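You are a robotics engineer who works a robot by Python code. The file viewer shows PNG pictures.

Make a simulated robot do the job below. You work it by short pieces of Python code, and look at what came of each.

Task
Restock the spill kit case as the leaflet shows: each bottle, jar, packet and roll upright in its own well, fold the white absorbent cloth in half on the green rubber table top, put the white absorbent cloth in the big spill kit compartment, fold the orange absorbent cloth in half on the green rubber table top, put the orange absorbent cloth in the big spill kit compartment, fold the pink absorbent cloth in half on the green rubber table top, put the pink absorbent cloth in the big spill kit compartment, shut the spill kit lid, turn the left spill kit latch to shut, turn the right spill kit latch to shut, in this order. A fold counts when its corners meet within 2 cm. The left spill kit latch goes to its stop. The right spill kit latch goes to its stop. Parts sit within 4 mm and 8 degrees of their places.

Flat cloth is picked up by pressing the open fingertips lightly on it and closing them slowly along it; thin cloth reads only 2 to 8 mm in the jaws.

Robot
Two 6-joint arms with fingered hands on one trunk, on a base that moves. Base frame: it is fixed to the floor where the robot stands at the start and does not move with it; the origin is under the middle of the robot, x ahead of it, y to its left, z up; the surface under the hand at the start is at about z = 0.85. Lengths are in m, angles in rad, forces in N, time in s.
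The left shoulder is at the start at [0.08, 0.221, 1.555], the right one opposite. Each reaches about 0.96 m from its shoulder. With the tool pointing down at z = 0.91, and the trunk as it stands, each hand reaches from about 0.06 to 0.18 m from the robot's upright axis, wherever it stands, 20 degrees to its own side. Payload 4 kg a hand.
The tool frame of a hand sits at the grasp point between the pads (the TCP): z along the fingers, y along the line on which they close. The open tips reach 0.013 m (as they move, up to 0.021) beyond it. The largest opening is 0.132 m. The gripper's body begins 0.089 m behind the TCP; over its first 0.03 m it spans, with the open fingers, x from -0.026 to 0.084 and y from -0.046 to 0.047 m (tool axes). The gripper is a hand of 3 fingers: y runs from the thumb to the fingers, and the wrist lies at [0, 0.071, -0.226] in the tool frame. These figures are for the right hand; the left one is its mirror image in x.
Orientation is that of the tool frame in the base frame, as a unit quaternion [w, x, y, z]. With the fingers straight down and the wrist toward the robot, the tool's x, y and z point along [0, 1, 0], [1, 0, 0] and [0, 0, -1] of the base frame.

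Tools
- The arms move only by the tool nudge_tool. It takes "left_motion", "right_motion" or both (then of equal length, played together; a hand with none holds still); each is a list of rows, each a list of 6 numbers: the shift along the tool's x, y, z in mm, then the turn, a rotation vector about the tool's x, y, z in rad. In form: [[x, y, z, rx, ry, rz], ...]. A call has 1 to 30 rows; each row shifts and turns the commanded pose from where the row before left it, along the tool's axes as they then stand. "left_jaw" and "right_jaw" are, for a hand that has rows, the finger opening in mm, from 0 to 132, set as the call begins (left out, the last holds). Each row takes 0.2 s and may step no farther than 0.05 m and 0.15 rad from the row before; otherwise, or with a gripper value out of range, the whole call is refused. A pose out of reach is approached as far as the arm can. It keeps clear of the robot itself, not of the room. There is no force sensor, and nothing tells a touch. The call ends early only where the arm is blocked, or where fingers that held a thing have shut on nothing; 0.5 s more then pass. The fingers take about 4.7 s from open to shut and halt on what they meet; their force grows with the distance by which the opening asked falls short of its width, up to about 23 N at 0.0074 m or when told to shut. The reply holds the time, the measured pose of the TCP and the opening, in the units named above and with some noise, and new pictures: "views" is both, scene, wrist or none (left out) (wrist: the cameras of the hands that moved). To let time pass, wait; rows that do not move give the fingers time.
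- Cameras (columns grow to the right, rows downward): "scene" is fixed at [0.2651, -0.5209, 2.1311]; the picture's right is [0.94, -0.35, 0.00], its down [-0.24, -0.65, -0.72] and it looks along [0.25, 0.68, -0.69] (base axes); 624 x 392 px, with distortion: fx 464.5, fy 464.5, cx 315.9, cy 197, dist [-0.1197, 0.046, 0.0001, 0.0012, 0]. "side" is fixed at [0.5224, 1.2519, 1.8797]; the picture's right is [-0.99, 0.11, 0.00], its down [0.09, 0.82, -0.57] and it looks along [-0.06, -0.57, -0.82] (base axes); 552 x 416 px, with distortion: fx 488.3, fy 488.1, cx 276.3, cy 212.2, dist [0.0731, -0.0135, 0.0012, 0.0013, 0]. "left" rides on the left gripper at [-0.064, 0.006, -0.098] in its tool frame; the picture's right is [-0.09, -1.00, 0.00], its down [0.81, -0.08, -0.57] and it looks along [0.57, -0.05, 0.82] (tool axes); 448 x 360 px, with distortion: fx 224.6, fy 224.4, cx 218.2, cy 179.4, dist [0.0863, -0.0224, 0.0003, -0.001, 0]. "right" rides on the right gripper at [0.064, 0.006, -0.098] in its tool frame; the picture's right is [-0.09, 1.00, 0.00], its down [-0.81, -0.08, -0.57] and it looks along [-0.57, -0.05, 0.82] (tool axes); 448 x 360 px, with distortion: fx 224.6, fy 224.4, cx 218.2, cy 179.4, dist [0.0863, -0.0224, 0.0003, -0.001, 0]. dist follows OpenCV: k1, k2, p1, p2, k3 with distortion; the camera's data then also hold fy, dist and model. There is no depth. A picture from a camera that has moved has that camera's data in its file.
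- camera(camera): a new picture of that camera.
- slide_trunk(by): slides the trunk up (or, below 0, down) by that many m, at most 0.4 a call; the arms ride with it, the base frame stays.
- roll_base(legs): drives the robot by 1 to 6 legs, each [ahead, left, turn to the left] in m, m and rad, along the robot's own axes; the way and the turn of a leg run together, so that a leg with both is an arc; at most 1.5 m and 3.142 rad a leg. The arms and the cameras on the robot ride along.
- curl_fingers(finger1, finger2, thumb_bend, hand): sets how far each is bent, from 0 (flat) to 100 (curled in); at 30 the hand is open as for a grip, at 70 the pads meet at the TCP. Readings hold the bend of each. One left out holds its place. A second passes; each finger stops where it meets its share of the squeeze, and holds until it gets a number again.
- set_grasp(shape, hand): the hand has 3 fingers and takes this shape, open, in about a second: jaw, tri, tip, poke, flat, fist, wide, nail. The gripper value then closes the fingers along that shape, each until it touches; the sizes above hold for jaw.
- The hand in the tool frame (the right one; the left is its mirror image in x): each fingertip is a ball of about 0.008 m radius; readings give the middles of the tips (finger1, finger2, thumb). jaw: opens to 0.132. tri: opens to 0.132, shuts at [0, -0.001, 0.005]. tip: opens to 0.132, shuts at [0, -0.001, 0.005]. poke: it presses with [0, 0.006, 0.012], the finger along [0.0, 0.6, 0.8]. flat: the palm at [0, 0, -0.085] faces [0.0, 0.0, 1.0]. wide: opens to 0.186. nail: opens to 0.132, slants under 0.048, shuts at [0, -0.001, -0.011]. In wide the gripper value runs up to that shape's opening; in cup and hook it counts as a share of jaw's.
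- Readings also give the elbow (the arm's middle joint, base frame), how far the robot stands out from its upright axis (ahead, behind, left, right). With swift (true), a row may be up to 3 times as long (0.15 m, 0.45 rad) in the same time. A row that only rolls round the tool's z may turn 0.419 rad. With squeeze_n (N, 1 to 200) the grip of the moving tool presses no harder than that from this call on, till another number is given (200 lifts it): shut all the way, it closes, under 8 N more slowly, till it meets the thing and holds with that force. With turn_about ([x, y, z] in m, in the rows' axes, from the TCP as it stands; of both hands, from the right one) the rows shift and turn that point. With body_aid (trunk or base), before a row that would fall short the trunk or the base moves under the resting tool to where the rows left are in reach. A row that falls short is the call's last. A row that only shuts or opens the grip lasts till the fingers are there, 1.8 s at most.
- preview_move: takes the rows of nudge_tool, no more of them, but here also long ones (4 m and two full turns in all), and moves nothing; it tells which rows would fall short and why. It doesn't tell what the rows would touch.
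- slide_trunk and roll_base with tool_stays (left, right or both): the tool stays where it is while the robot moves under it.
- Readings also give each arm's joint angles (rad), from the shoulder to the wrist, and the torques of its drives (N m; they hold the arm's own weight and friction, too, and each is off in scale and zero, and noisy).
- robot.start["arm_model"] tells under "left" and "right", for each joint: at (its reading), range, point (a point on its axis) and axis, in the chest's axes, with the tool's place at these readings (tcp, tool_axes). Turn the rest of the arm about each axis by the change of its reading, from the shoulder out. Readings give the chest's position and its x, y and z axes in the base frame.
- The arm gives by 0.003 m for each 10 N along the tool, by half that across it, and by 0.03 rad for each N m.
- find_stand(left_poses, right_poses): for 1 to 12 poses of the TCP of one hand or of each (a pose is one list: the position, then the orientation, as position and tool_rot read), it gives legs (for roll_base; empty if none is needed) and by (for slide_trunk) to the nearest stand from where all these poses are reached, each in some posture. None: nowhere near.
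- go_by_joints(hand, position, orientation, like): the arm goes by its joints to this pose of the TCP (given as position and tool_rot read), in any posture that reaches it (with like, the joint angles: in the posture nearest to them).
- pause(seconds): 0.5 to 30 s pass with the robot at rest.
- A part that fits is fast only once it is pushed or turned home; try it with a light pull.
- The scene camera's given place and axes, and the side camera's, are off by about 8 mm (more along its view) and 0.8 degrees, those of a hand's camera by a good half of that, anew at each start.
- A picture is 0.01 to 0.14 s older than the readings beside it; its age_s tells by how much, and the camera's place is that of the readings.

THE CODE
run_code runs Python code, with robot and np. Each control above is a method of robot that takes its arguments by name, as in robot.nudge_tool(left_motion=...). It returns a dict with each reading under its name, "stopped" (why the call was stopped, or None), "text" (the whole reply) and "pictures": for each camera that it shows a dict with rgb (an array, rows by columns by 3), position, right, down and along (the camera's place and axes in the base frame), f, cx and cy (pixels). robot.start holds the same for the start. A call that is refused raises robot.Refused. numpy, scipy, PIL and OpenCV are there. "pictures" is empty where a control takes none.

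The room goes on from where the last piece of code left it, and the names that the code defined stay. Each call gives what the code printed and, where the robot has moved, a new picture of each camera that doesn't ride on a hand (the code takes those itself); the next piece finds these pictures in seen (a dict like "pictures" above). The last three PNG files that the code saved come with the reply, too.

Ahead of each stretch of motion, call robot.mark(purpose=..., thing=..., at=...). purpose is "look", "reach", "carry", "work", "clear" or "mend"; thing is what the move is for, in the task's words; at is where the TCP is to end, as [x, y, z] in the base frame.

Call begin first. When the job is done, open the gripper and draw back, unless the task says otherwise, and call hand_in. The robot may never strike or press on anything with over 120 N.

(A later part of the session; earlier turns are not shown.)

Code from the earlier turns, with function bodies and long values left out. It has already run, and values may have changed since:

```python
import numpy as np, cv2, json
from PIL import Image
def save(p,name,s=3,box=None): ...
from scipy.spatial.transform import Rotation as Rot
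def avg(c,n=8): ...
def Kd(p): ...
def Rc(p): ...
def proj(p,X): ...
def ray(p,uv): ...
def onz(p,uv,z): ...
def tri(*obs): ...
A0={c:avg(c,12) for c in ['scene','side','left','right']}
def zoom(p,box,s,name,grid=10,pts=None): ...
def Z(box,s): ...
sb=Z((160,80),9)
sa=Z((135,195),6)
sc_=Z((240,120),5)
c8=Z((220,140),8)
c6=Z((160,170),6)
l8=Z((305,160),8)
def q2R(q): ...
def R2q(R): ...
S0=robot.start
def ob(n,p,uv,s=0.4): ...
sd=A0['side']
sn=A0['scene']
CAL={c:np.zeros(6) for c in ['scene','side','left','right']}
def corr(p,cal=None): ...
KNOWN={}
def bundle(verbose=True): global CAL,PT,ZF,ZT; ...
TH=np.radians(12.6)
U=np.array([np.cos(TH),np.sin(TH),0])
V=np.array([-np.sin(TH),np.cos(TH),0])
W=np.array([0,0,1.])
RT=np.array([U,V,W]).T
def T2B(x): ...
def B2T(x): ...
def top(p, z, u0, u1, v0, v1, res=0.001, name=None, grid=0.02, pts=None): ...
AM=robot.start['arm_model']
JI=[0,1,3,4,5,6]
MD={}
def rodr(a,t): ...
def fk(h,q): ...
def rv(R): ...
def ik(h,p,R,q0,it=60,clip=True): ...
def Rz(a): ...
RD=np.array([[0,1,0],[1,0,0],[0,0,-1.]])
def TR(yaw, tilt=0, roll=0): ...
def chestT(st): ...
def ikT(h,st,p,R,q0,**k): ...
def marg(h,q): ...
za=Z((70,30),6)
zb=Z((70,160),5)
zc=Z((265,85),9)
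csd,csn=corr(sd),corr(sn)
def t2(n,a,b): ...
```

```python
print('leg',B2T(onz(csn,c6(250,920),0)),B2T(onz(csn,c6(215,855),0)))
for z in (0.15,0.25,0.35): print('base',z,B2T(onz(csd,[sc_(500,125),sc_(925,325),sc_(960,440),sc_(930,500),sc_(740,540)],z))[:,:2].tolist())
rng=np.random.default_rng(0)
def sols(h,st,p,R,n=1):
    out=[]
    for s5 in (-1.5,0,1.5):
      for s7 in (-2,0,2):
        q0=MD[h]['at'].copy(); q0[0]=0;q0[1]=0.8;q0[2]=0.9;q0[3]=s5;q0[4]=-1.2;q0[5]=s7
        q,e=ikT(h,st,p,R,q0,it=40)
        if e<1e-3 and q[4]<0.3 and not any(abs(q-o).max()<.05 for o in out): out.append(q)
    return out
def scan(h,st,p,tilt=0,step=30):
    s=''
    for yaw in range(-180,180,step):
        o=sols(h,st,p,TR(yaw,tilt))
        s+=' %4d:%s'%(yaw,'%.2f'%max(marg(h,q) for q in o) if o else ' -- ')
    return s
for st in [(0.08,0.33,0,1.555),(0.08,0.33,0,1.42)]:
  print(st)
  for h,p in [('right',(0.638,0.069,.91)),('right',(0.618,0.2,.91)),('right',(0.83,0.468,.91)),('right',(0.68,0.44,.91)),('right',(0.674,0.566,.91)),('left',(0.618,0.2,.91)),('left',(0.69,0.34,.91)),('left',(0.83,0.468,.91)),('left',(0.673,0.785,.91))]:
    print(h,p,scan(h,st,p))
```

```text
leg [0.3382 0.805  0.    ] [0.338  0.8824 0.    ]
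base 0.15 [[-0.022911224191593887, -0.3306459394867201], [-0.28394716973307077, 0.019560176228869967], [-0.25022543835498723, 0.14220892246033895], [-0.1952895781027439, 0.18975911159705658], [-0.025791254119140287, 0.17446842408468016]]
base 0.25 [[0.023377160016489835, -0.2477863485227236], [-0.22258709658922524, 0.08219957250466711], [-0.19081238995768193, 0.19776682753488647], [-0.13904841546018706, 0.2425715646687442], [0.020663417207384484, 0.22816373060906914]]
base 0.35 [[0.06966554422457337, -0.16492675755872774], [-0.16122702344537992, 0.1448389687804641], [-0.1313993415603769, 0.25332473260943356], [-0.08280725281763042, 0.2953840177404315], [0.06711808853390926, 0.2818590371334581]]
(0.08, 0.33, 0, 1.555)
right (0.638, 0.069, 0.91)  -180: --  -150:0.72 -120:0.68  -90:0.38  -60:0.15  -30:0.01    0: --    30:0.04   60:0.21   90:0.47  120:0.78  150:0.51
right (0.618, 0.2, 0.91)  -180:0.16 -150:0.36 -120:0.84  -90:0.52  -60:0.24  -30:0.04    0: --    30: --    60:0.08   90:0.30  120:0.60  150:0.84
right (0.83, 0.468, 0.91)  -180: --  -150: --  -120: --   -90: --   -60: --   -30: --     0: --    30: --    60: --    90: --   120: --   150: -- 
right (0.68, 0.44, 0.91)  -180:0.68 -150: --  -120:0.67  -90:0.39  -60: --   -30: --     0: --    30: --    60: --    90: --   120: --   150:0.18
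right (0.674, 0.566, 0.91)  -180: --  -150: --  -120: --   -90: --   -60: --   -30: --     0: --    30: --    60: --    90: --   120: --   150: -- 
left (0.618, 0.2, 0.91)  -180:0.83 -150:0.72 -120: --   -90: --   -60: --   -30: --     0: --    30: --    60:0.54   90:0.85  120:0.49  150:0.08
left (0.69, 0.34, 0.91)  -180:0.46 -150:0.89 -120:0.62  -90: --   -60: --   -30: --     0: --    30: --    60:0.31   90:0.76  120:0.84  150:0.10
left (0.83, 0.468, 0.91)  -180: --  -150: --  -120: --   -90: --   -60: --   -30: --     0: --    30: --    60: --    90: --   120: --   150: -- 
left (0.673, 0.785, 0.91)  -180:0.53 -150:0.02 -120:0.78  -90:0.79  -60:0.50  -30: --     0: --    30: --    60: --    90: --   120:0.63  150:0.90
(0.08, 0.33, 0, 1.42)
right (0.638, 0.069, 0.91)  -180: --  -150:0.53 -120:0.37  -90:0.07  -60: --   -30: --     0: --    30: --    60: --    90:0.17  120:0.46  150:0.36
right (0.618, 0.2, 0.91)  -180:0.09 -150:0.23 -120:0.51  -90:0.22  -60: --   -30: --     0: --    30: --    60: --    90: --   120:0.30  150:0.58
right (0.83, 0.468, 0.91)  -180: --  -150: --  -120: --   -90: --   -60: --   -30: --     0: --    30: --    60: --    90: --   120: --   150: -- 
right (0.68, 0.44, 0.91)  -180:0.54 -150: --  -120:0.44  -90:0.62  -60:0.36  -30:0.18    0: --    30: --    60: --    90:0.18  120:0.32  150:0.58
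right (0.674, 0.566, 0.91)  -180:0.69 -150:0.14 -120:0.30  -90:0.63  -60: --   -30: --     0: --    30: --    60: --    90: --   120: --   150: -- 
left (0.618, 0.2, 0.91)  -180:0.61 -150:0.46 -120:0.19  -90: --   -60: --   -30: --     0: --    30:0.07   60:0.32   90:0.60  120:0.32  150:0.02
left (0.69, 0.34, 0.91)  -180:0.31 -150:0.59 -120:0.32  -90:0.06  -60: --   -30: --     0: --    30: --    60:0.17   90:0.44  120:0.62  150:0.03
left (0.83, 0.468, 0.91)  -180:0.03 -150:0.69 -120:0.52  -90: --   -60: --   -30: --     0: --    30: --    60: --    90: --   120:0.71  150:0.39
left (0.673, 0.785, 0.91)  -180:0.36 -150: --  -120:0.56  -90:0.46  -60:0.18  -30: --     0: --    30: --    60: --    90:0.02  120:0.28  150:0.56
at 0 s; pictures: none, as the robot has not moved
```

```python
def best(h,st,x):
    o=sols(h,st,x[:3],TR(*x[3:]))
    if not o: return None
    return max(o,key=lambda q:marg(h,q))
jobs=[('right','jar2',(0.638,0.069,.91,145)),('right','j2',(0.83,0.468,.91,130)),('right','j2up',(0.83,0.468,.97,130)),('right','j1',(0.756,0.468,.91,120)),('right','jar1',(0.618,0.2015,.91,155)),('right','orgW',(0.684,0.44,.91,180)),('right','blue',(0.693,0,.905,127)),('right','blueUp',(0.693,0,1.0,127)),('right','blueW',(0.674,0.566,.91,180)),('right','purple',(0.689,0.344,.905,78.5)),('right','purpleUp',(0.689,0.344,.98,78.5)),('right','purpleW',(0.674,0.636,.91,180)),('left','purple',(0.689,0.344,.905,-101.5)),('left','purpleUp',(0.689,0.344,.98,-101.5)),('left','purpleW',(0.674,0.636,.91,180)),('left','gB',(0.698,0.268,.905,-160)),('left','g3',(0.673,0.785,.91,-160)),('left','g1',(0.673,0.695,.91,-170))]
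for st in [(0.10,0.48,0,1.41),(0.10,0.48,0,1.45),(0.13,0.48,0,1.47)]:
    print(st)
    for h,n,x in jobs:
        q=best(h,st,x); print('  ',h,n,None if q is None else (np.round(q,2),round(marg(h,q),2)))
def tipimg(p,tips,name,cal=True):
    im=cv2.resize(p['rgb'],None,fx=3,fy=3,interpolation=cv2.INTER_CUBIC); im=(255*(im/255.)**.6).astype(np.uint8)
    q=corr(p) if cal else p
    for t in np.array(tips)@p['tR'].T+p['tp']:
        d=t-q['position'];d/=np.linalg.norm(d);a=np.cross(d,[0,1,0.3]);a/=np.linalg.norm(a);b=np.cross(d,a)
        th=np.linspace(0,2*np.pi,40)
        for u,v in proj(q,t+0.008*(np.outer(np.cos(th),a)+np.outer(np.sin(th),b))):
            cv2.circle(im,(int((u+.5)*3),int((v+.5)*3)),1,(255,0,255),-1)
    Image.fromarray(im).save(name)
tipimg(A0['right'],S0['right_fingertips'],'a.png',False);tipimg(A0['left'],S0['left_fingertips'],'b.png',False)
```

```text
(0.1, 0.48, 0, 1.41)
   right jar2 (array([ 0.36,  0.15,  1.79, -0.17, -1.27, -2.9 ]), np.float64(0.11))
   right j2 (array([-0.41,  0.94,  0.49, -0.7 , -1.28, -1.7 ]), np.float64(0.46))
   right j2up (array([-0.41,  0.89,  0.77, -0.67, -1.46, -1.85]), np.float64(0.55))
   right j1 (array([-0.46,  0.66,  1.02, -0.7 , -1.61, -1.69]), np.float64(0.39))
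   right jar1 (array([ 0.07,  0.02,  1.95, -0.24, -1.32, -2.8 ]), np.float64(0.2))
   right orgW (array([-0.4 ,  0.26,  1.65, -0.26, -1.26, -2.75]), np.float64(0.25))
   right blue (array([ 0.41,  0.37,  1.47, -0.34, -1.23, -2.61]), np.float64(0.39))
   right blueUp (array([ 0.41,  0.45,  1.64, -0.33, -1.47, -2.69]), np.float64(0.31))
   right blueW (array([-0.63,  0.41,  1.44, -0.41, -1.27, -2.51]), np.float64(0.49))
   right purple None
   right purpleUp None
   right purpleW (array([-0.73,  0.53,  1.23, -0.47, -1.24, -2.38]), np.float64(0.62))
   left purple (array([-0.71,  0.9 ,  0.56, -0.61, -1.8 , -1.1 ]), np.float64(0.21))
   left purpleUp (array([-0.71,  0.86,  0.85, -0.67, -2.  , -1.26]), np.float64(0.0))
   left purpleW (array([-0.15,  0.16,  1.79, -0.1 , -1.25, -2.99]), np.float64(0.01))
   left gB (array([-0.79,  0.83,  0.69, -0.66, -1.26, -1.88]), np.float64(0.65))
   left g3 (array([ 0.14,  0.16,  1.78, -0.14, -1.26, -2.94]), np.float64(0.07))
   left g1 (array([-0.04,  0.15,  1.8 , -0.15, -1.27, -2.93]), np.float64(0.07))
(0.1, 0.48, 0, 1.45)
   right jar2 (array([ 0.36,  0.13,  1.7 , -0.18, -1.16, -2.87]), np.float64(0.13))
   right j2 None
   right j2up (array([-0.41,  0.91,  0.61, -0.68, -1.35, -1.76]), np.float64(0.58))
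   right j1 (array([-0.46,  0.67,  0.88, -0.7 , -1.52, -1.6 ]), np.float64(0.49))
   right jar1 (array([ 0.07, -0.  ,  1.86, -0.25, -1.2 , -2.77]), np.float64(0.23))
   right orgW (array([-0.4 ,  0.24,  1.55, -0.27, -1.15, -2.72]), np.float64(0.28))
   right blue (array([ 0.41,  0.36,  1.37, -0.36, -1.13, -2.57]), np.float64(0.43))
   right blueUp (array([ 0.41,  0.41,  1.58, -0.33, -1.37, -2.66]), np.float64(0.34))
   right blueW (array([-0.63,  0.39,  1.34, -0.42, -1.17, -2.46]), np.float64(0.54))
   right purple (array([-0.29,  0.46,  1.22, -0.66, -1.96, -1.25]), np.float64(0.04))
   right purpleUp None
   right purpleW (array([-0.73,  0.53,  1.12, -0.49, -1.14, -2.32]), np.float64(0.68))
   left purple None
   left purpleUp (array([-0.71,  0.87,  0.73, -0.64, -1.91, -1.18]), np.float64(0.1))
   left purpleW (array([-0.15,  0.13,  1.7 , -0.11, -1.14, -2.98]), np.float64(0.02))
   left gB (array([-0.79,  0.91,  0.41, -0.71, -1.11, -1.74]), np.float64(0.37))
   left g3 (array([ 0.14,  0.14,  1.69, -0.15, -1.15, -2.92]), np.float64(0.08))
   left g1 (array([-0.04,  0.12,  1.71, -0.15, -1.15, -2.91]), np.float64(0.09))
(0.13, 0.48, 0, 1.47)
   right jar2 (array([ 0.38,  0.05,  1.74, -0.16, -1.11, -2.89]), np.float64(0.11))
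   right j2 (array([-0.43,  0.86,  0.47, -0.72, -1.22, -1.62]), np.float64(0.44))
   right j2up (array([-0.43,  0.77,  0.81, -0.68, -1.41, -1.79]), np.float64(0.6))
   right j1 (array([-0.49,  0.58,  0.99, -0.7 , -1.54, -1.59]), np.float64(0.47))
   right jar1 (array([ 0.08, -0.09,  1.9 , -0.25, -1.15, -2.76]), np.float64(0.24))
   right orgW (array([-0.42,  0.16,  1.6 , -0.3 , -1.13, -2.68]), np.float64(0.32))
   right blue (array([ 0.43,  0.28,  1.43, -0.35, -1.1 , -2.59]), np.float64(0.41))
   right blueUp (array([ 0.43,  0.32,  1.65, -0.32, -1.35, -2.68]), np.float64(0.32))
   right blueW (array([-0.66,  0.32,  1.39, -0.45, -1.16, -2.42]), np.float64(0.59))
   right purple (array([-0.3 ,  0.37,  1.29, -0.66, -1.96, -1.23]), np.float64(0.04))
   right purpleUp None
   right purpleW (array([-0.76,  0.46,  1.17, -0.51, -1.14, -2.28]), np.float64(0.72))
   left purple (array([-0.74,  0.87,  0.44, -0.59, -1.69, -0.99]), np.float64(0.31))
   left purpleUp (array([-0.74,  0.77,  0.86, -0.63, -1.95, -1.17]), np.float64(0.06))
   left purpleW (array([-0.16,  0.05,  1.74, -0.12, -1.1 , -2.96]), np.float64(0.04))
   left gB (array([-0.83,  0.79,  0.59, -0.7 , -1.17, -1.75]), np.float64(0.55))
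   left g3 (array([ 0.15,  0.06,  1.74, -0.14, -1.11, -2.92]), np.float64(0.08))
   left g1 (array([-0.05,  0.04,  1.76, -0.16, -1.11, -2.9 ]), np.float64(0.1))
at 0 s; pictures: a.png, b.png
```

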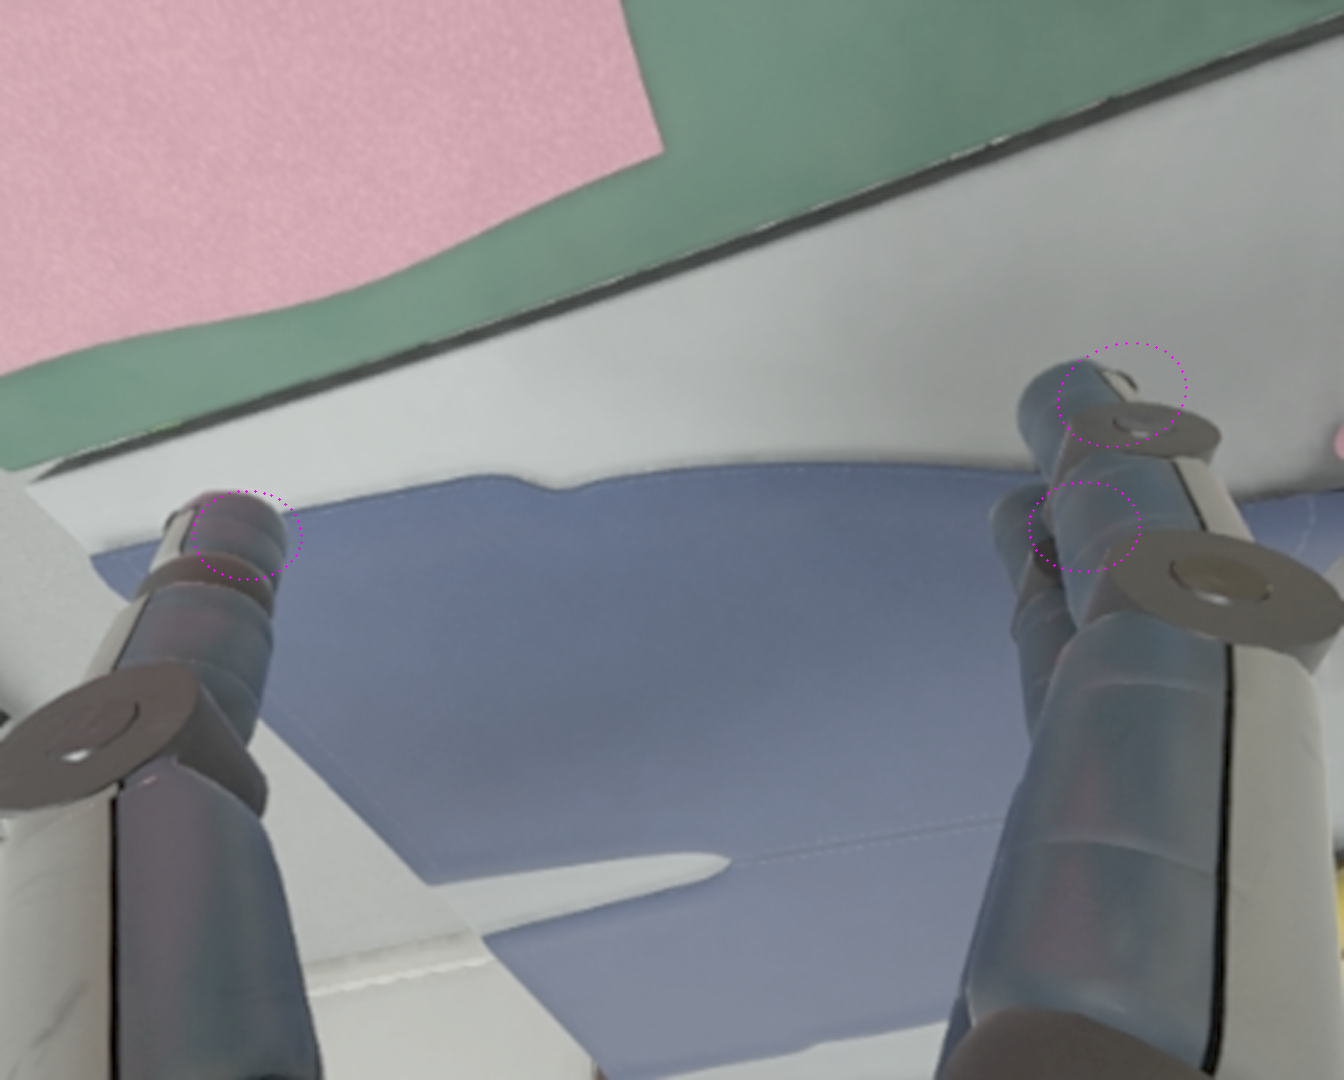

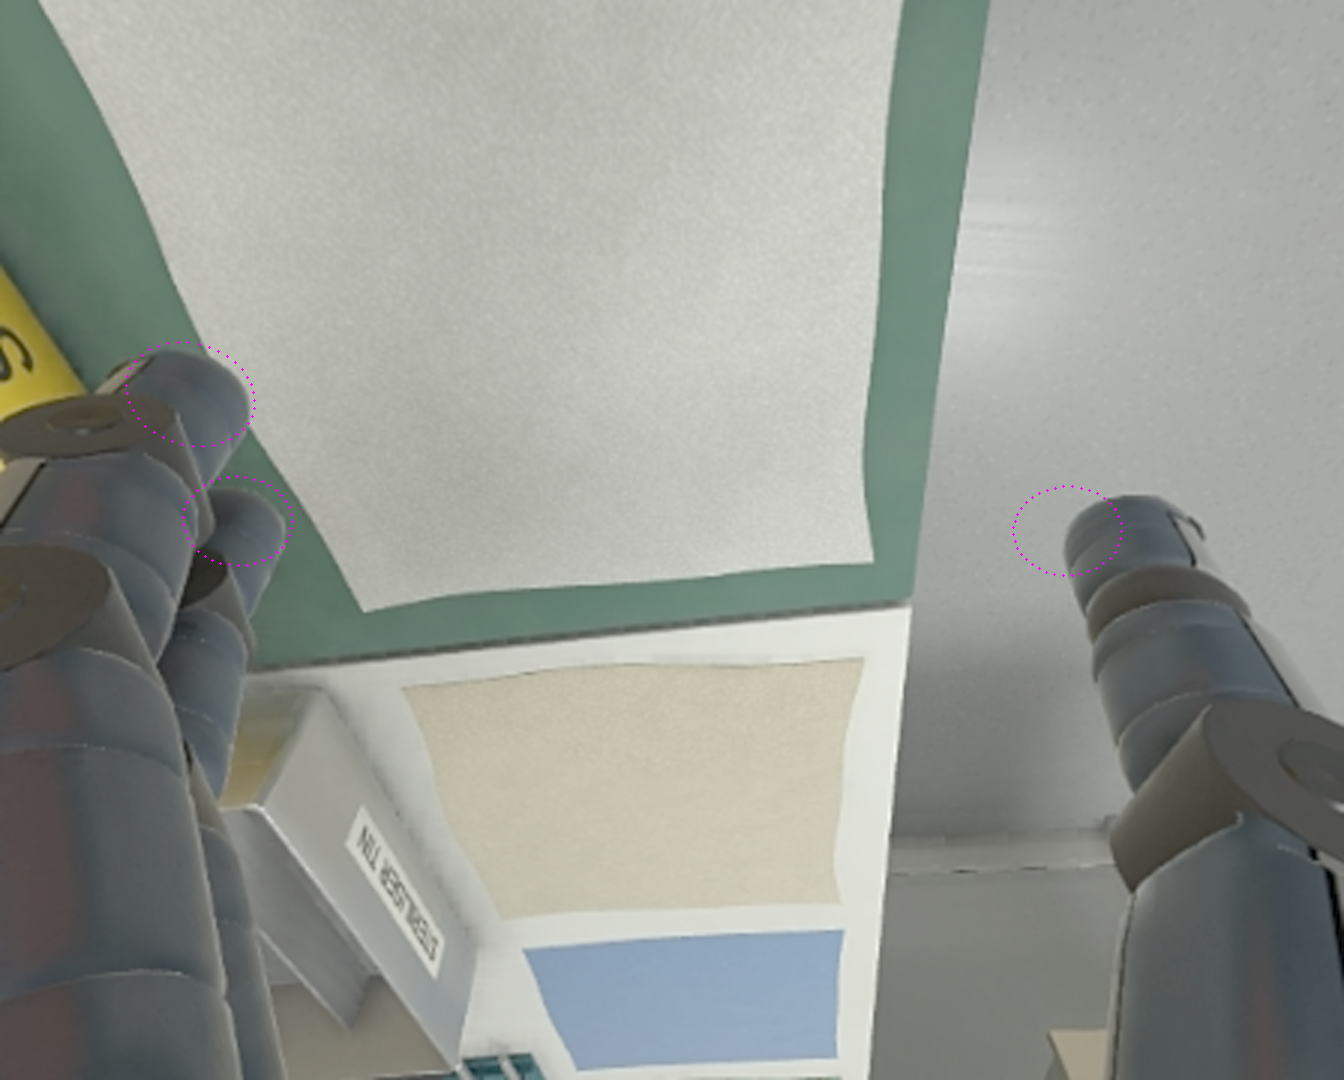

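```python
for h,sh in [('right',[(-39,17),(-38,5),(-15,0)]),('left',[(-5,8),(-6,13),(50,9)])]:
    tips=np.array(S0[h+'_fingertips'])@A0[h]['tR'].T+A0[h]['tp']
    for i in range(3):
        n='K_%s%d'%(h,i); KNOWN[n]=tips[i]; ob(n,A0[h],proj(A0[h],tips[i])+np.array(sh[i])/3,1.5)
bundle(False); print(CAL,ZT,ZF)
LAST=dict(S0)
YAW={'left':-12.6,'right':-12.6}
def upd(r):
    for k,v in r.items():
        if k!='pictures': LAST[k]=v
    return r
def dec(R,yaw0):
    a=np.degrees(Rot.from_matrix(RD.T@R).as_euler('ZXY')); y=-a[0]; y+=360*np.round((yaw0-y)/360)
    return np.array([y,a[1],a[2]])
def pose(h,r=None):
    r=r or LAST
    e=dec(RT.T@q2R(r[h+'_tool_rot']),YAW[h])
    return np.r_[B2T(r[h+'_position']),e]
def joints(h): return np.array(LAST[h+'_joint angles'])[JI]
def chest():
    return B2T(LAST['chest position']),RT.T@np.array(LAST['chest axes']).T
def dense(wps,rad=0.03):
    P=[np.array(w,float) for w in wps]; sc=np.array([1,1,1,.004,.004,.004])
    out=[P[0]]
    def line(a,b):
        for t in np.linspace(0,1,30)[1:]: out.append(a+(b-a)*t)
    for i in range(1,len(P)-1):
        l0=np.linalg.norm((P[i]-P[i-1])*sc);l1=np.linalg.norm((P[i+1]-P[i])*sc)
        r=rad[i-1] if np.ndim(rad) else rad
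        a=P[i]+(P[i-1]-P[i])*min(.5,r/max(l0,1e-9));b=P[i]+(P[i+1]-P[i])*min(.5,r/max(l1,1e-9))
        line(out[-1],a)
        for t in np.linspace(0,1,20)[1:]: out.append((1-t)**2*a+2*t*(1-t)*P[i]+t*t*b)
    line(out[-1],P[-1]); return np.array(out)
def cost(D,v,w):
    d=np.diff(D,axis=0); return np.r_[0,np.cumsum(np.maximum(np.linalg.norm(d[:,:3],axis=1)/v,np.radians(np.linalg.norm(d[:,3:],axis=1))/w)+1e-9)]
def prof(n):
    s=np.ones(n)
    if n>=3: s[0]=.5;s[-1]=.4
    if n>=6: s[0]=.4;s[1]=.8;s[-2]=.7;s[-1]=.3
    return s
def plan(W,v=0.04,w=0.13,rad=0.03,nmin=1):
    D={h:dense([pose(h)]+list(W[h]),rad) for h in W}; C={h:cost(D[h],v,w) for h in W}
    need=max(C[h][-1] for h in W); n=nmin
    while prof(n).sum()<need:n+=1
    s=np.r_[0,np.cumsum(prof(n))];s/=s[-1]
    return {h:np.array([np.interp(s*C[h][-1],C[h],D[h][:,k]) for k in range(6)]).T for h in W}
def rows(X):
    out=[]
    for a,b in zip(X[:-1],X[1:]):
        Ra,Rb=TR(*a[3:]),TR(*b[3:]); out.append(np.r_[Ra.T@(b[:3]-a[:3])*1000,rv(Ra.T@Rb)].tolist())
    return out
def check(h,X,verbose=False,ch=None,q=None):
    c,Rch=ch or chest(); q=joints(h) if q is None else q; worst=(9,0,0);emax=0;dq=0
    for i,x in enumerate(X):
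        q2,e=ik(h,Rch.T@(x[:3]-c),Rch.T@TR(*x[3:]),q,clip=False); dq=max(dq,abs(q2-q).max());q=q2
        m=np.minimum(q-MD[h]['rng'][:,0],MD[h]['rng'][:,1]-q)
        if i>0 and m.min()<worst[0]: worst=(round(float(m.min()),3),i,int(m.argmin()))
        emax=max(emax,e)
        if verbose: print(i,x,q,round(e,4))
    return worst,round(float(emax),4),round(float(dq),2),q
PICS=[]
def tag(p,c,r):
    p['cam']=c
    if c in('left','right'):
        p['tp']=np.array(r[c+'_position']);p['tR']=q2R(r[c+'_tool_rot']);p['tips']=np.array(r[c+'_fingertips'])
    return p
def run(X,jaw={},**kw):
    R={h:rows(X[h]) for h in X}; n=len(next(iter(R.values())))
    k=int(np.ceil(n/30)); cuts=np.linspace(0,n,k+1).astype(int)
    for a,b in zip(cuts[:-1],cuts[1:]):
        arg={h+'_motion':R[h][a:b] for h in R}; arg.update({h+'_jaw':jaw[h] for h in jaw}); arg.update(kw)
        r=upd(robot.nudge_tool(**arg))
        for h in X: YAW[h]=X[h][b][3]
        if r['stopped']: print('STOPPED',r['stopped']); break
    for h in X: print(h,'n',n,'at',pose(h),'err mm',np.round((pose(h)-X[h][-1])[:3]*1000,1),'open',LAST[h+'_opening'],'t',LAST['clock'])
    return r
def go(left=None,right=None,lj=None,rj=None,v=0.04,w=0.13,rad=0.03,nmin=1,dry=False,minm=0.0,**kw):
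    Wp={h:x for h,x in(('left',left),('right',right)) if x is not None}
    X=plan(Wp,v,w,rad,nmin); ok=True
    for h in X:
        c=check(h,X[h],dry==2)
        if dry or c[0][0]<0.03 or c[1]>0.002: print('check',h,len(X[h])-1,c)
        if c[0][0]<minm or c[1]>0.002: ok=False
    if dry: return X
    if not ok: raise RuntimeError('path not reachable')
    return run(X,{h:j for h,j in(('left',lj),('right',rj)) if j is not None},**kw)
def mark(p,t,x): robot.mark(purpose=p,thing=t,at=[float(a) for a in T2B(np.array(x[:3],float))])
print(pose('left'),pose('right'))
Lr=B2T([0.38,0.36,1.10])
X=go(left=[np.r_[Lr,-150,0,0]],right=[(0.565,-0.06,0.99,15,-12,0),(0.575,-0.02,1.0,70,-6,0),(0.60,0.03,1.01,135,0,0)],dry=2,w=0.14)
pv=robot.preview_move(left_motion=rows(X['left']),right_motion=rows(X['right']));print(pv['text'])
```

```text
{'scene': array([-0.0002,  0.0008, -0.0058,  0.0038, -0.0068,  0.0078]), 'side': array([ 0.0015, -0.0049,  0.0021, -0.0052,  0.008 ,  0.0003]), 'left': array([-0.0034, -0.0021,  0.0071, -0.0004,  0.0023, -0.0011]), 'right': array([ 0.004 , -0.0008, -0.0031,  0.    , -0.0018,  0.0037])} 0.8538311408675352 0.8881348089972314
[  0.4092   0.6685   1.0214 -12.6      0.1621   0.    ] [  0.563   -0.0686   0.9866 -12.5192   0.0812  -0.2429]
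0 [  0.4092   0.6685   1.0214 -12.6      0.1621   0.    ] [ 1.1314  0.5608  1.0905 -0.6679 -1.9122 -1.2776] 0.0001
1 [  0.41     0.6602   1.023  -15.4625   0.1587   0.    ] [ 1.1187  0.5297  1.1467 -0.6802 -1.9087 -1.325 ] 0.0
2 [  0.4117   0.6435   1.0263 -21.1875   0.152    0.    ] [ 1.0929  0.4711  1.2512 -0.7003 -1.8972 -1.4158] 0.0
3 [  0.4138   0.6227   1.0304 -28.3438   0.1435   0.    ] [ 1.06    0.4037  1.3685 -0.7171 -1.8761 -1.5222] 0.0
4 [  0.4159   0.6019   1.0345 -35.5      0.1351   0.    ] [ 1.0261  0.3413  1.4742 -0.7255 -1.85   -1.6217] 0.0
5 [  0.418    0.581    1.0386 -42.6563   0.1266   0.    ] [ 0.9914  0.2829  1.5706 -0.7263 -1.8206 -1.7153] 0.0
6 [  0.4201   0.5602   1.0427 -49.8125   0.1182   0.    ] [ 0.9559  0.2278  1.6592 -0.7203 -1.7892 -1.8038] 0.0
7 [  0.4222   0.5393   1.0468 -56.9688   0.1097   0.    ] [ 0.9194  0.1757  1.741  -0.7084 -1.7569 -1.8881] 0.0
8 [  0.4243   0.5185   1.0509 -64.125    0.1013   0.    ] [ 0.8819  0.1264  1.8166 -0.6911 -1.7242 -1.9687] 0.0
9 [  0.4264   0.4977   1.055  -71.2812   0.0929   0.    ] [ 0.8434  0.0796  1.8865 -0.6693 -1.6919 -2.0463] 0.0
10 [  0.4284   0.4768   1.0591 -78.4375   0.0844   0.    ] [ 0.8038  0.0355  1.9511 -0.6433 -1.6602 -2.1212] 0.0
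11 [  0.4305   0.456    1.0632 -85.5938   0.076    0.    ] [ 0.7632 -0.006   2.0105 -0.6139 -1.6297 -2.1941] 0.0
12 [  0.4326   0.4351   1.0673 -92.75     0.0675   0.    ] [ 0.7214 -0.0446  2.0652 -0.5814 -1.6007 -2.2653] 0.0
13 [  0.4347   0.4143   1.0713 -99.9062   0.0591   0.    ] [ 0.6786 -0.0803  2.1152 -0.5462 -1.5735 -2.3351] 0.0
14 [   0.4368    0.3935    1.0754 -107.0625    0.0507    0.    ] [ 0.6346 -0.1129  2.1606 -0.5087 -1.5485 -2.4039] 0.0
15 [   0.4389    0.3726    1.0795 -114.2188    0.0422    0.    ] [ 0.5895 -0.1421  2.2017 -0.4693 -1.5259 -2.472 ] 0.0
16 [   0.441     0.3518    1.0836 -121.375     0.0338    0.    ] [ 0.5434 -0.1676  2.2384 -0.4281 -1.506  -2.5395] 0.0
17 [   0.4431    0.331     1.0877 -128.5312    0.0253    0.    ] [ 0.4965 -0.1892  2.271  -0.3853 -1.4891 -2.6066] 0.0
18 [   0.4452    0.3101    1.0918 -135.6875    0.0169    0.    ] [ 0.4489 -0.2066  2.2994 -0.3411 -1.4756 -2.6736] 0.0
19 [   0.4473    0.2893    1.0959 -142.8437    0.0084    0.    ] [ 0.4008 -0.2197  2.3237 -0.2957 -1.4657 -2.7405] 0.0
20 [   0.4488    0.2747    1.0988 -147.8531    0.0025    0.    ] [ 0.3671 -0.226   2.3383 -0.2632 -1.461  -2.7874] 0.0
21 [   0.4494    0.2684    1.1    -150.        0.        0.    ] [ 0.3525 -0.2283  2.3441 -0.2491 -1.4594 -2.8074] 0.0001
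check left 21 ((0.098, 1, 4), 0.0001, 0.12, array([ 0.3525, -0.2283,  2.3441, -0.2491, -1.4594, -2.8074]))
0 [  0.563   -0.0686   0.9866 -12.5192   0.0812  -0.2429] [-0.4638  0.7925  0.5748  0.3171 -1.9944  0.5007] 0.0
1 [ 0.5632 -0.0677  0.987  -9.6517 -1.1777 -0.2176] [-0.4735  0.7707  0.6214  0.2846 -2.0103  0.4624] 0.0
2 [ 0.5636 -0.0659  0.9877 -3.9168 -3.6954 -0.167 ] [-0.4911  0.7285  0.7099  0.2199 -2.035   0.3787] 0.0
3 [ 0.5641 -0.0637  0.9885  3.2519 -6.8425 -0.1037] [-0.5097  0.6778  0.8123  0.1414 -2.0524  0.263 ] 0.0
4 [ 0.5647 -0.0613  0.9895 10.4599 -9.8927 -0.0419] [-0.5241  0.6311  0.903   0.0682 -2.0554  0.1376] 0.0
5 [  0.5656  -0.0575   0.9906  18.1257 -11.3423  -0.0051] [-0.5365  0.6154  0.9356  0.     -2.0512  0.0002] 0.0
6 [  0.567   -0.0521   0.992   25.9272 -10.8079   0.    ] [-0.5507  0.6349  0.9052 -0.0667 -2.0455 -0.137 ] 0.0
7 [ 0.5684 -0.0464  0.9934 33.7103 -9.9589  0.    ] [-0.5663  0.6592  0.8655 -0.1344 -2.0326 -0.2707] 0.0
8 [ 0.5698 -0.0407  0.9948 41.4935 -9.1098  0.    ] [-0.583   0.6819  0.828  -0.202  -2.0121 -0.4008] 0.0
9 [ 0.5712 -0.0351  0.9962 49.2766 -8.2607  0.    ] [-0.6005  0.7022  0.7942 -0.2683 -1.9847 -0.5266] 0.0
10 [ 0.5726 -0.0294  0.9976 57.0597 -7.4117  0.    ] [-0.6185  0.7193  0.7657 -0.3324 -1.9514 -0.648 ] 0.0
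11 [ 0.5741 -0.0237  0.9991 64.8431 -6.5653  0.    ] [-0.637   0.7324  0.7442 -0.3935 -1.9132 -0.7653] 0.0
12 [ 0.5762 -0.0179  1.0004 72.6319 -5.7696  0.    ] [-0.655   0.7431  0.7266 -0.4503 -1.8683 -0.8785] 0.0
13 [ 0.579  -0.012   1.0016 80.4269 -5.0375  0.    ] [-0.6722  0.7519  0.7121 -0.5019 -1.8167 -0.9877] 0.0
14 [ 0.582  -0.006   1.0028 88.223  -4.3179  0.    ] [-0.6888  0.7561  0.706  -0.5485 -1.7617 -1.0944] 0.0
15 [ 0.585   0.      1.004  96.0192 -3.5982  0.    ] [-0.7045  0.7548  0.7098 -0.5898 -1.7045 -1.1999] 0.0
16 [  0.588    0.006    1.0052 103.8154  -2.8786   0.    ] [-0.7191  0.7484  0.723  -0.6251 -1.6451 -1.3047] 0.0
17 [  0.591    0.012    1.0064 111.6115  -2.1589   0.    ] [-0.7324  0.7375  0.7444 -0.6535 -1.5831 -1.4097] 0.0
18 [  0.594    0.018    1.0076 119.4077  -1.4393   0.    ] [-0.7441  0.7229  0.7722 -0.6741 -1.5184 -1.5152] 0.0
19 [  0.597    0.024    1.0088 127.2038  -0.7196   0.    ] [-0.7539  0.7056  0.8047 -0.686  -1.451  -1.6219] 0.0
20 [  0.5991   0.0282   1.0096 132.6612  -0.2159   0.    ] [-0.7596  0.6923  0.8292 -0.6887 -1.4021 -1.6977] 0.0
21 [  0.6    0.03   1.01 135.     0.     0.  ] [-0.7617  0.6865  0.8399 -0.6884 -1.3807 -1.7305] 0.0
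check right 21 ((-0.048, 4, 4), 0.0, 0.14, array([-0.7617,  0.6865,  0.8399, -0.6884, -1.3807, -1.7305]))
right hand would fall short: row 2, 3, 4, 10, 11, 12, 13, 14, 15, 16, 18 (row 2: joint 5 at its end (1 is at the shoulder); short by 0.003 m and 0.105 rad; another posture of the arm reaches the last pose; with body_aid the robot looks for a place from which the rows are in reach)
left fingertips at the last pose, as now bent (base frame): [[0.316, 0.318, 1.096], [0.332, 0.3, 1.096], [0.434, 0.41, 1.097]]
right fingertips at the last pose, as now bent (base frame): [[0.508, 0.188, 1.006], [0.521, 0.209, 1.006], [0.641, 0.119, 1.007]]
at 0 s; pictures: scene, side
```

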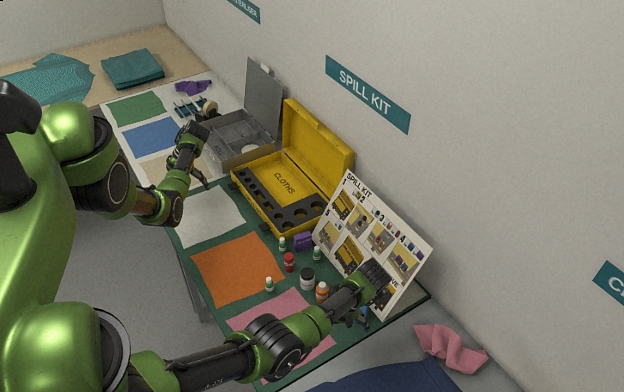

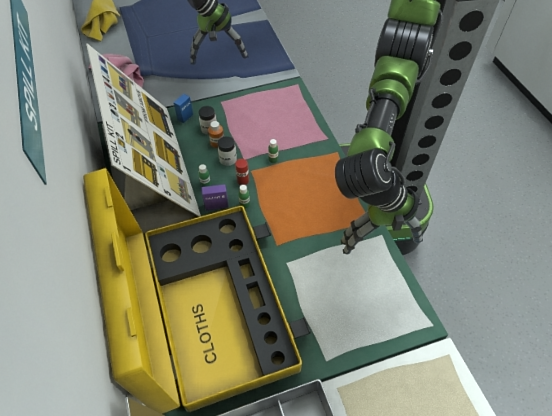

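```python
def jpath(h,qs,s):
    # poses along a joint-space polyline (smooth), anchored on the measured pose
    c,Rch=chest(); q0=joints(h); p0,R0,_,_=fk(h,q0); x0=pose(h)
    dp=x0[:3]-(c+Rch@p0); dR=(Rch@R0).T@TR(*x0[3:])
    Q=np.array([q0]+list(qs)); n=len(Q)-1
    from math import comb
    out=[];y=x0[3]
    for t in s:
        q=sum(comb(n,i)*t**i*(1-t)**(n-i)*Q[i] for i in range(n+1))
        p,R,_,_=fk(h,q); e=dec(Rch@R@dR,y); y=e[0]; out.append(np.r_[c+Rch@p+dp,e])
    return np.array(out)
def sprof(n):
    s=np.r_[0,np.cumsum(prof(n))];return s/s[-1]
def ikh(h,x,q0=None):
    c,Rch=chest(); return ik(h,Rch.T@(np.array(x[:3])-c),Rch.T@TR(*x[3:]),joints(h) if q0 is None else q0)
qt,e=ikh('right',(0.585,0.02,1.01,135,0,0),[-0.76,0.69,0.84,-0.69,-1.38,-1.73]);print(qt,e)
qm=(joints('right')+qt)/2+np.array([0,0.0,-0.1,0,-0.2,0])
XR=jpath('right',[qm,qt],sprof(21))
print(XR); print(check('right',XR)); print(np.abs(np.array(rows(XR))).max(0),max(np.linalg.norm(r[3:]) for r in rows(XR)))
XL=X['left']
pv=robot.preview_move(left_motion=rows(XL),right_motion=rows(XR));print(pv['text'])
```

```text
[-0.7602  0.6122  0.9701 -0.6821 -1.4231 -1.7675] 2.402855265415265e-05
[[  0.563   -0.0686   0.9866 -12.5192   0.0812  -0.2429]
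 [  0.564   -0.0657   0.9848  -9.9411  -0.6436   0.4996]
 [  0.5658  -0.0599   0.9814  -4.7469  -2.1377   1.8582]
 [  0.5679  -0.0523   0.9778   1.8321  -4.0687   3.3049]
 [  0.5695  -0.0444   0.9749   8.5299  -6.0362   4.4535]
 [  0.5708  -0.0364   0.9726  15.3734  -7.9973   5.2856]
 [  0.5717  -0.0284   0.9709  22.3896  -9.902    5.7872]
 [  0.5721  -0.0206   0.9697  29.6033 -11.693    5.9501]
 [  0.5722  -0.013    0.969   37.0344 -13.307    5.7758]
 [  0.572   -0.0059   0.9688  44.6937 -14.6757   5.2787]
 [  0.5715   0.0007   0.9691  52.5789 -15.7282   4.4902]
 [  0.5709   0.0067   0.9699  60.6723 -16.395    3.4619]
 [  0.5703   0.0118   0.9711  68.9385 -16.6122   2.2673]
 [  0.5699   0.0161   0.9729  77.3267 -16.327    1.0006]
 [  0.5699   0.0194   0.9752  85.7756 -15.5027  -0.2273]
 [  0.5704   0.0218   0.9782  94.2212 -14.1227  -1.2962]
 [  0.5716   0.0232   0.9819 102.6068 -12.1929  -2.0846]
 [  0.5737   0.0238   0.9865 110.8912  -9.7416  -2.4767]
 [  0.577    0.0236   0.9923 119.0555  -6.8186  -2.3672]
 [  0.5815   0.0228   0.9993 127.1059  -3.4932  -1.6622]
 [  0.5854   0.0219   1.0052 132.6891  -0.9714  -0.7691]
 [  0.5873   0.0215   1.008  135.0734   0.1485  -0.2777]]
((0.017, 1, 4), 0.0, 0.12, array([-0.761 ,  0.6189,  0.9522, -0.685 , -1.41  , -1.7574]))
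[7.6466 4.3873 7.2177 0.053  0.0314 0.1435] 0.15351467551001305
every row is in reach
left fingertips at the last pose, as now bent (base frame): [[0.316, 0.318, 1.096], [0.332, 0.3, 1.096], [0.434, 0.41, 1.097]]
right fingertips at the last pose, as now bent (base frame): [[0.498, 0.177, 1.004], [0.511, 0.198, 1.004], [0.63, 0.108, 1.005]]
at 0 s; pictures: scene, side
```

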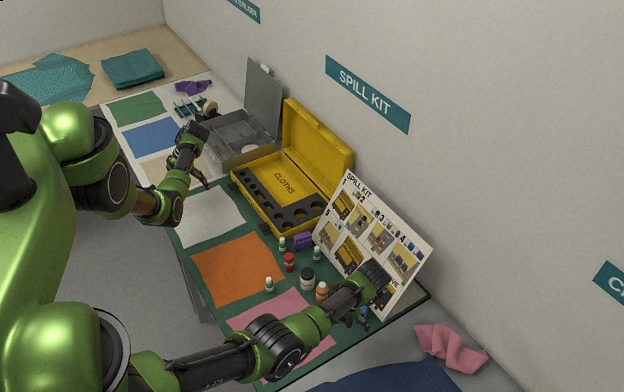

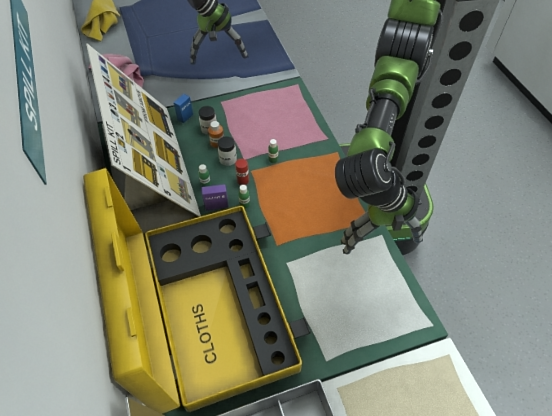

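```python
qm=(joints('right')+qt)/2+np.array([0,0.0,-0.04,0,-0.2,0])
XR=jpath('right',[qm,qt],sprof(23)); XL=plan({'left':[np.r_[Lr,-150,0,0]]},nmin=23,w=.14)['left']
print(len(XR),len(XL),XR[:,2].min(),check('right',XR))
pv=robot.preview_move(left_motion=rows(XL),right_motion=rows(XR));print(pv['text'].split('\n')[0])
if 'every row' in pv['text']:
    mark('reach','jar',XR[-1])
    r=run({'left':XL,'right':XR},{'left':42,'right':64})
    print(r['text'])
def shot(c,n=3):
    ims=[];acc={k:[] for k in('position','right','down','along','tp','tR','tips')}
    for i in range(n):
        r=upd(robot.camera(camera=c)); p=tag(r['pictures'][c],c,r); ims.append(p['rgb'].astype(np.float32))
        for k in acc:
            if k in p: acc[k].append(np.array(p[k],float))
    p=dict(p); p['rgb']=np.clip(np.mean(ims,0)+.5,0,255).astype(np.uint8)
    for k in acc:
        if acc[k]: p[k]=np.mean(acc[k],0)
    p['sd']=np.std(acc['position'],0)
    PICS.append(p); return p
R1=shot('right',6);L1=shot('left',6);print(R1['sd'])
save(R1,'a.png');save(L1,'b.png')
```

```text
24 24 0.9777628556474514 ((0.016, 1, 4), 0.0, 0.11, array([-0.761 ,  0.6189,  0.9522, -0.685 , -1.41  , -1.7574]))
every row is in reach
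left n 23 at [   0.4483    0.2671    1.1008 -149.7798    0.0918    0.2101] err mm [-1.1 -1.3  0.8] open 0.0426 t 5.9
right n 23 at [  0.5858   0.0207   1.0097 135.1416   0.1209  -0.4566] err mm [-1.5 -0.8  1.7] open 0.0637 t 5.9
clock: 5.9
left_position: [0.3792, 0.3585, 1.1008]
left_tool_rot: [0.0, 0.916, -0.4, 0.002]
left_opening: 0.0426
left_shape: jaw
left_bend: [57.0, 57.0, 57.0]
left_fingertips: [[-0.0115, 0.0295, 0.0055], [0.0128, 0.0296, 0.0054], [0.0006, -0.0296, 0.0039]]
left_joint angles: [0.347, -0.239, 0.0, 2.36, -0.253, -1.461, -2.798]
left_joint torques: [-0.87, 5.76, -0.41, 8.72, -0.52, 0.57, 0.11]
left_elbow: [0.031, 0.203, 1.1811]
right_position: [0.5672, 0.148, 1.0097]
right_tool_rot: [0.004, -0.483, 0.876, 0.001]
right_opening: 0.0637
right_shape: jaw
right_bend: [51.0, 51.0, 50.0]
right_fingertips: [[0.0124, 0.0393, 0.0046], [-0.0124, 0.0403, 0.0049], [0.0004, -0.041, 0.0039]]
right_joint angles: [-0.761, 0.599, 0.0, 0.997, -0.682, -1.424, -1.77]
right_joint torques: [0.59, 17.1, 0.63, 7.68, -0.45, 0.04, -0.07]
right_elbow: [0.256, -0.053, 1.266]
left joints allow a turn about the tool's z of: [0.175, -1.047]
right joints allow a turn about the tool's z of: [0.873, -1.047]
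trunk travel left (down, up): [-0.807, 0.033]
robot x, y, heading: [-0.0002, -0.0004, -0.002]
stands out: [0.64, 0.29, 0.43, 0.32]
chest position: [0.0029, 0.0019, 1.5545]
chest axes: [[1.0, 0.0, -0.0019], [0.0, 1.0, -0.0012], [0.0019, 0.0012, 1.0]]
Traceback (most recent call last):
  File "code12", line 21, in <module>
    R1=shot('right',6);L1=shot('left',6);print(R1['sd'])
  File "code12", line 13, in shot
    r=upd(robot.camera(camera=c)); p=tag(r['pictures'][c],c,r); ims.append(p['rgb'].astype(np.float32))
                                     ~~~^^^^^^^^^^^^^^^^^^^^^^
  File "code10", line 66, in tag
    p['tp']=np.array(r[c+'_position']);p['tR']=q2R(r[c+'_tool_rot']);p['tips']=np.array(r[c+'_fingertips'])
                     ~^^^^^^^^^^^^^^^
KeyError: 'right_position'
at 6 s; pictures: scene, side
```

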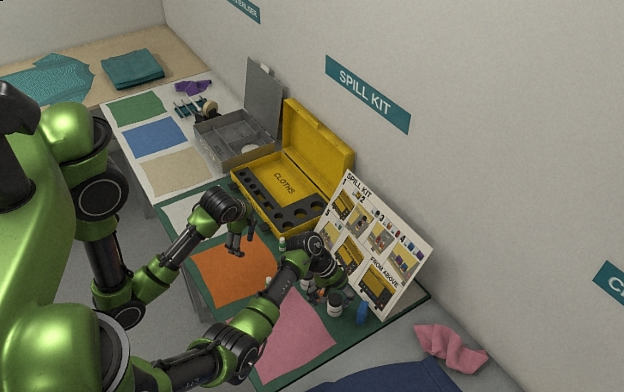

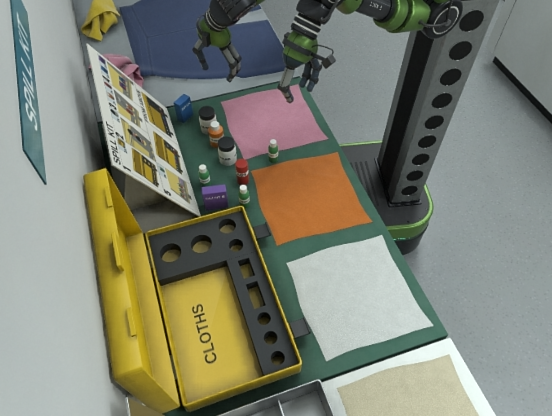

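```python
def tag(p,c,r):
    p['cam']=c
    if c in('left','right'):
        p['tp']=np.array(LAST[c+'_position']);p['tR']=q2R(LAST[c+'_tool_rot']);p['tips']=np.array(LAST[c+'_fingertips'])
    return p
R1=shot('right',6);L1=shot('left',6);print(R1['sd'])
for p in (R1,L1,A0['right'],A0['left']): print((p['position']-p['tp'])@p['tR'],(Rc(p)@p['tR']).ravel())
print(robot.camera(camera='right').keys())
def over(p,name,pts,s=3):
    im=cv2.resize(p['rgb'],None,fx=s,fy=s,interpolation=cv2.INTER_CUBIC)
    for u,v in proj(corr(p),np.array(pts)).reshape(-1,2):
        if abs(u)<2000: cv2.circle(im,(int((u+.5)*s),int((v+.5)*s)),2,(255,0,255),-1)
    Image.fromarray(im).save(name)
over(R1,'a.png',list(PT.values()));over(L1,'b.png',list(PT.values()))
SN1=shot('scene',8);zoom(SN1,(305,160,440,350),7,'c.png')
```

```text
[0. 0. 0.]
[ 0.0649  0.007  -0.0985] [-0.0923  0.9957 -0.0016 -0.8142 -0.0764 -0.5756 -0.5733 -0.0518  0.8177]
[-0.0644  0.0057 -0.0989] [-0.0943 -0.9955 -0.0008  0.8159 -0.0768 -0.5731  0.5705 -0.0547  0.8195]
[ 0.0633  0.005  -0.0986] [-0.092   0.9958  0.0022 -0.8169 -0.0742 -0.572  -0.5694 -0.0544  0.8202]
[-0.0634  0.0057 -0.0988] [-0.0943 -0.9955  0.0003  0.8133 -0.0771 -0.5767  0.5742 -0.0542  0.8169]
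dict_keys(['stopped', 'text', 'taken', 'pictures'])
at 6 s; pictures: a.png, b.png, c.png
```

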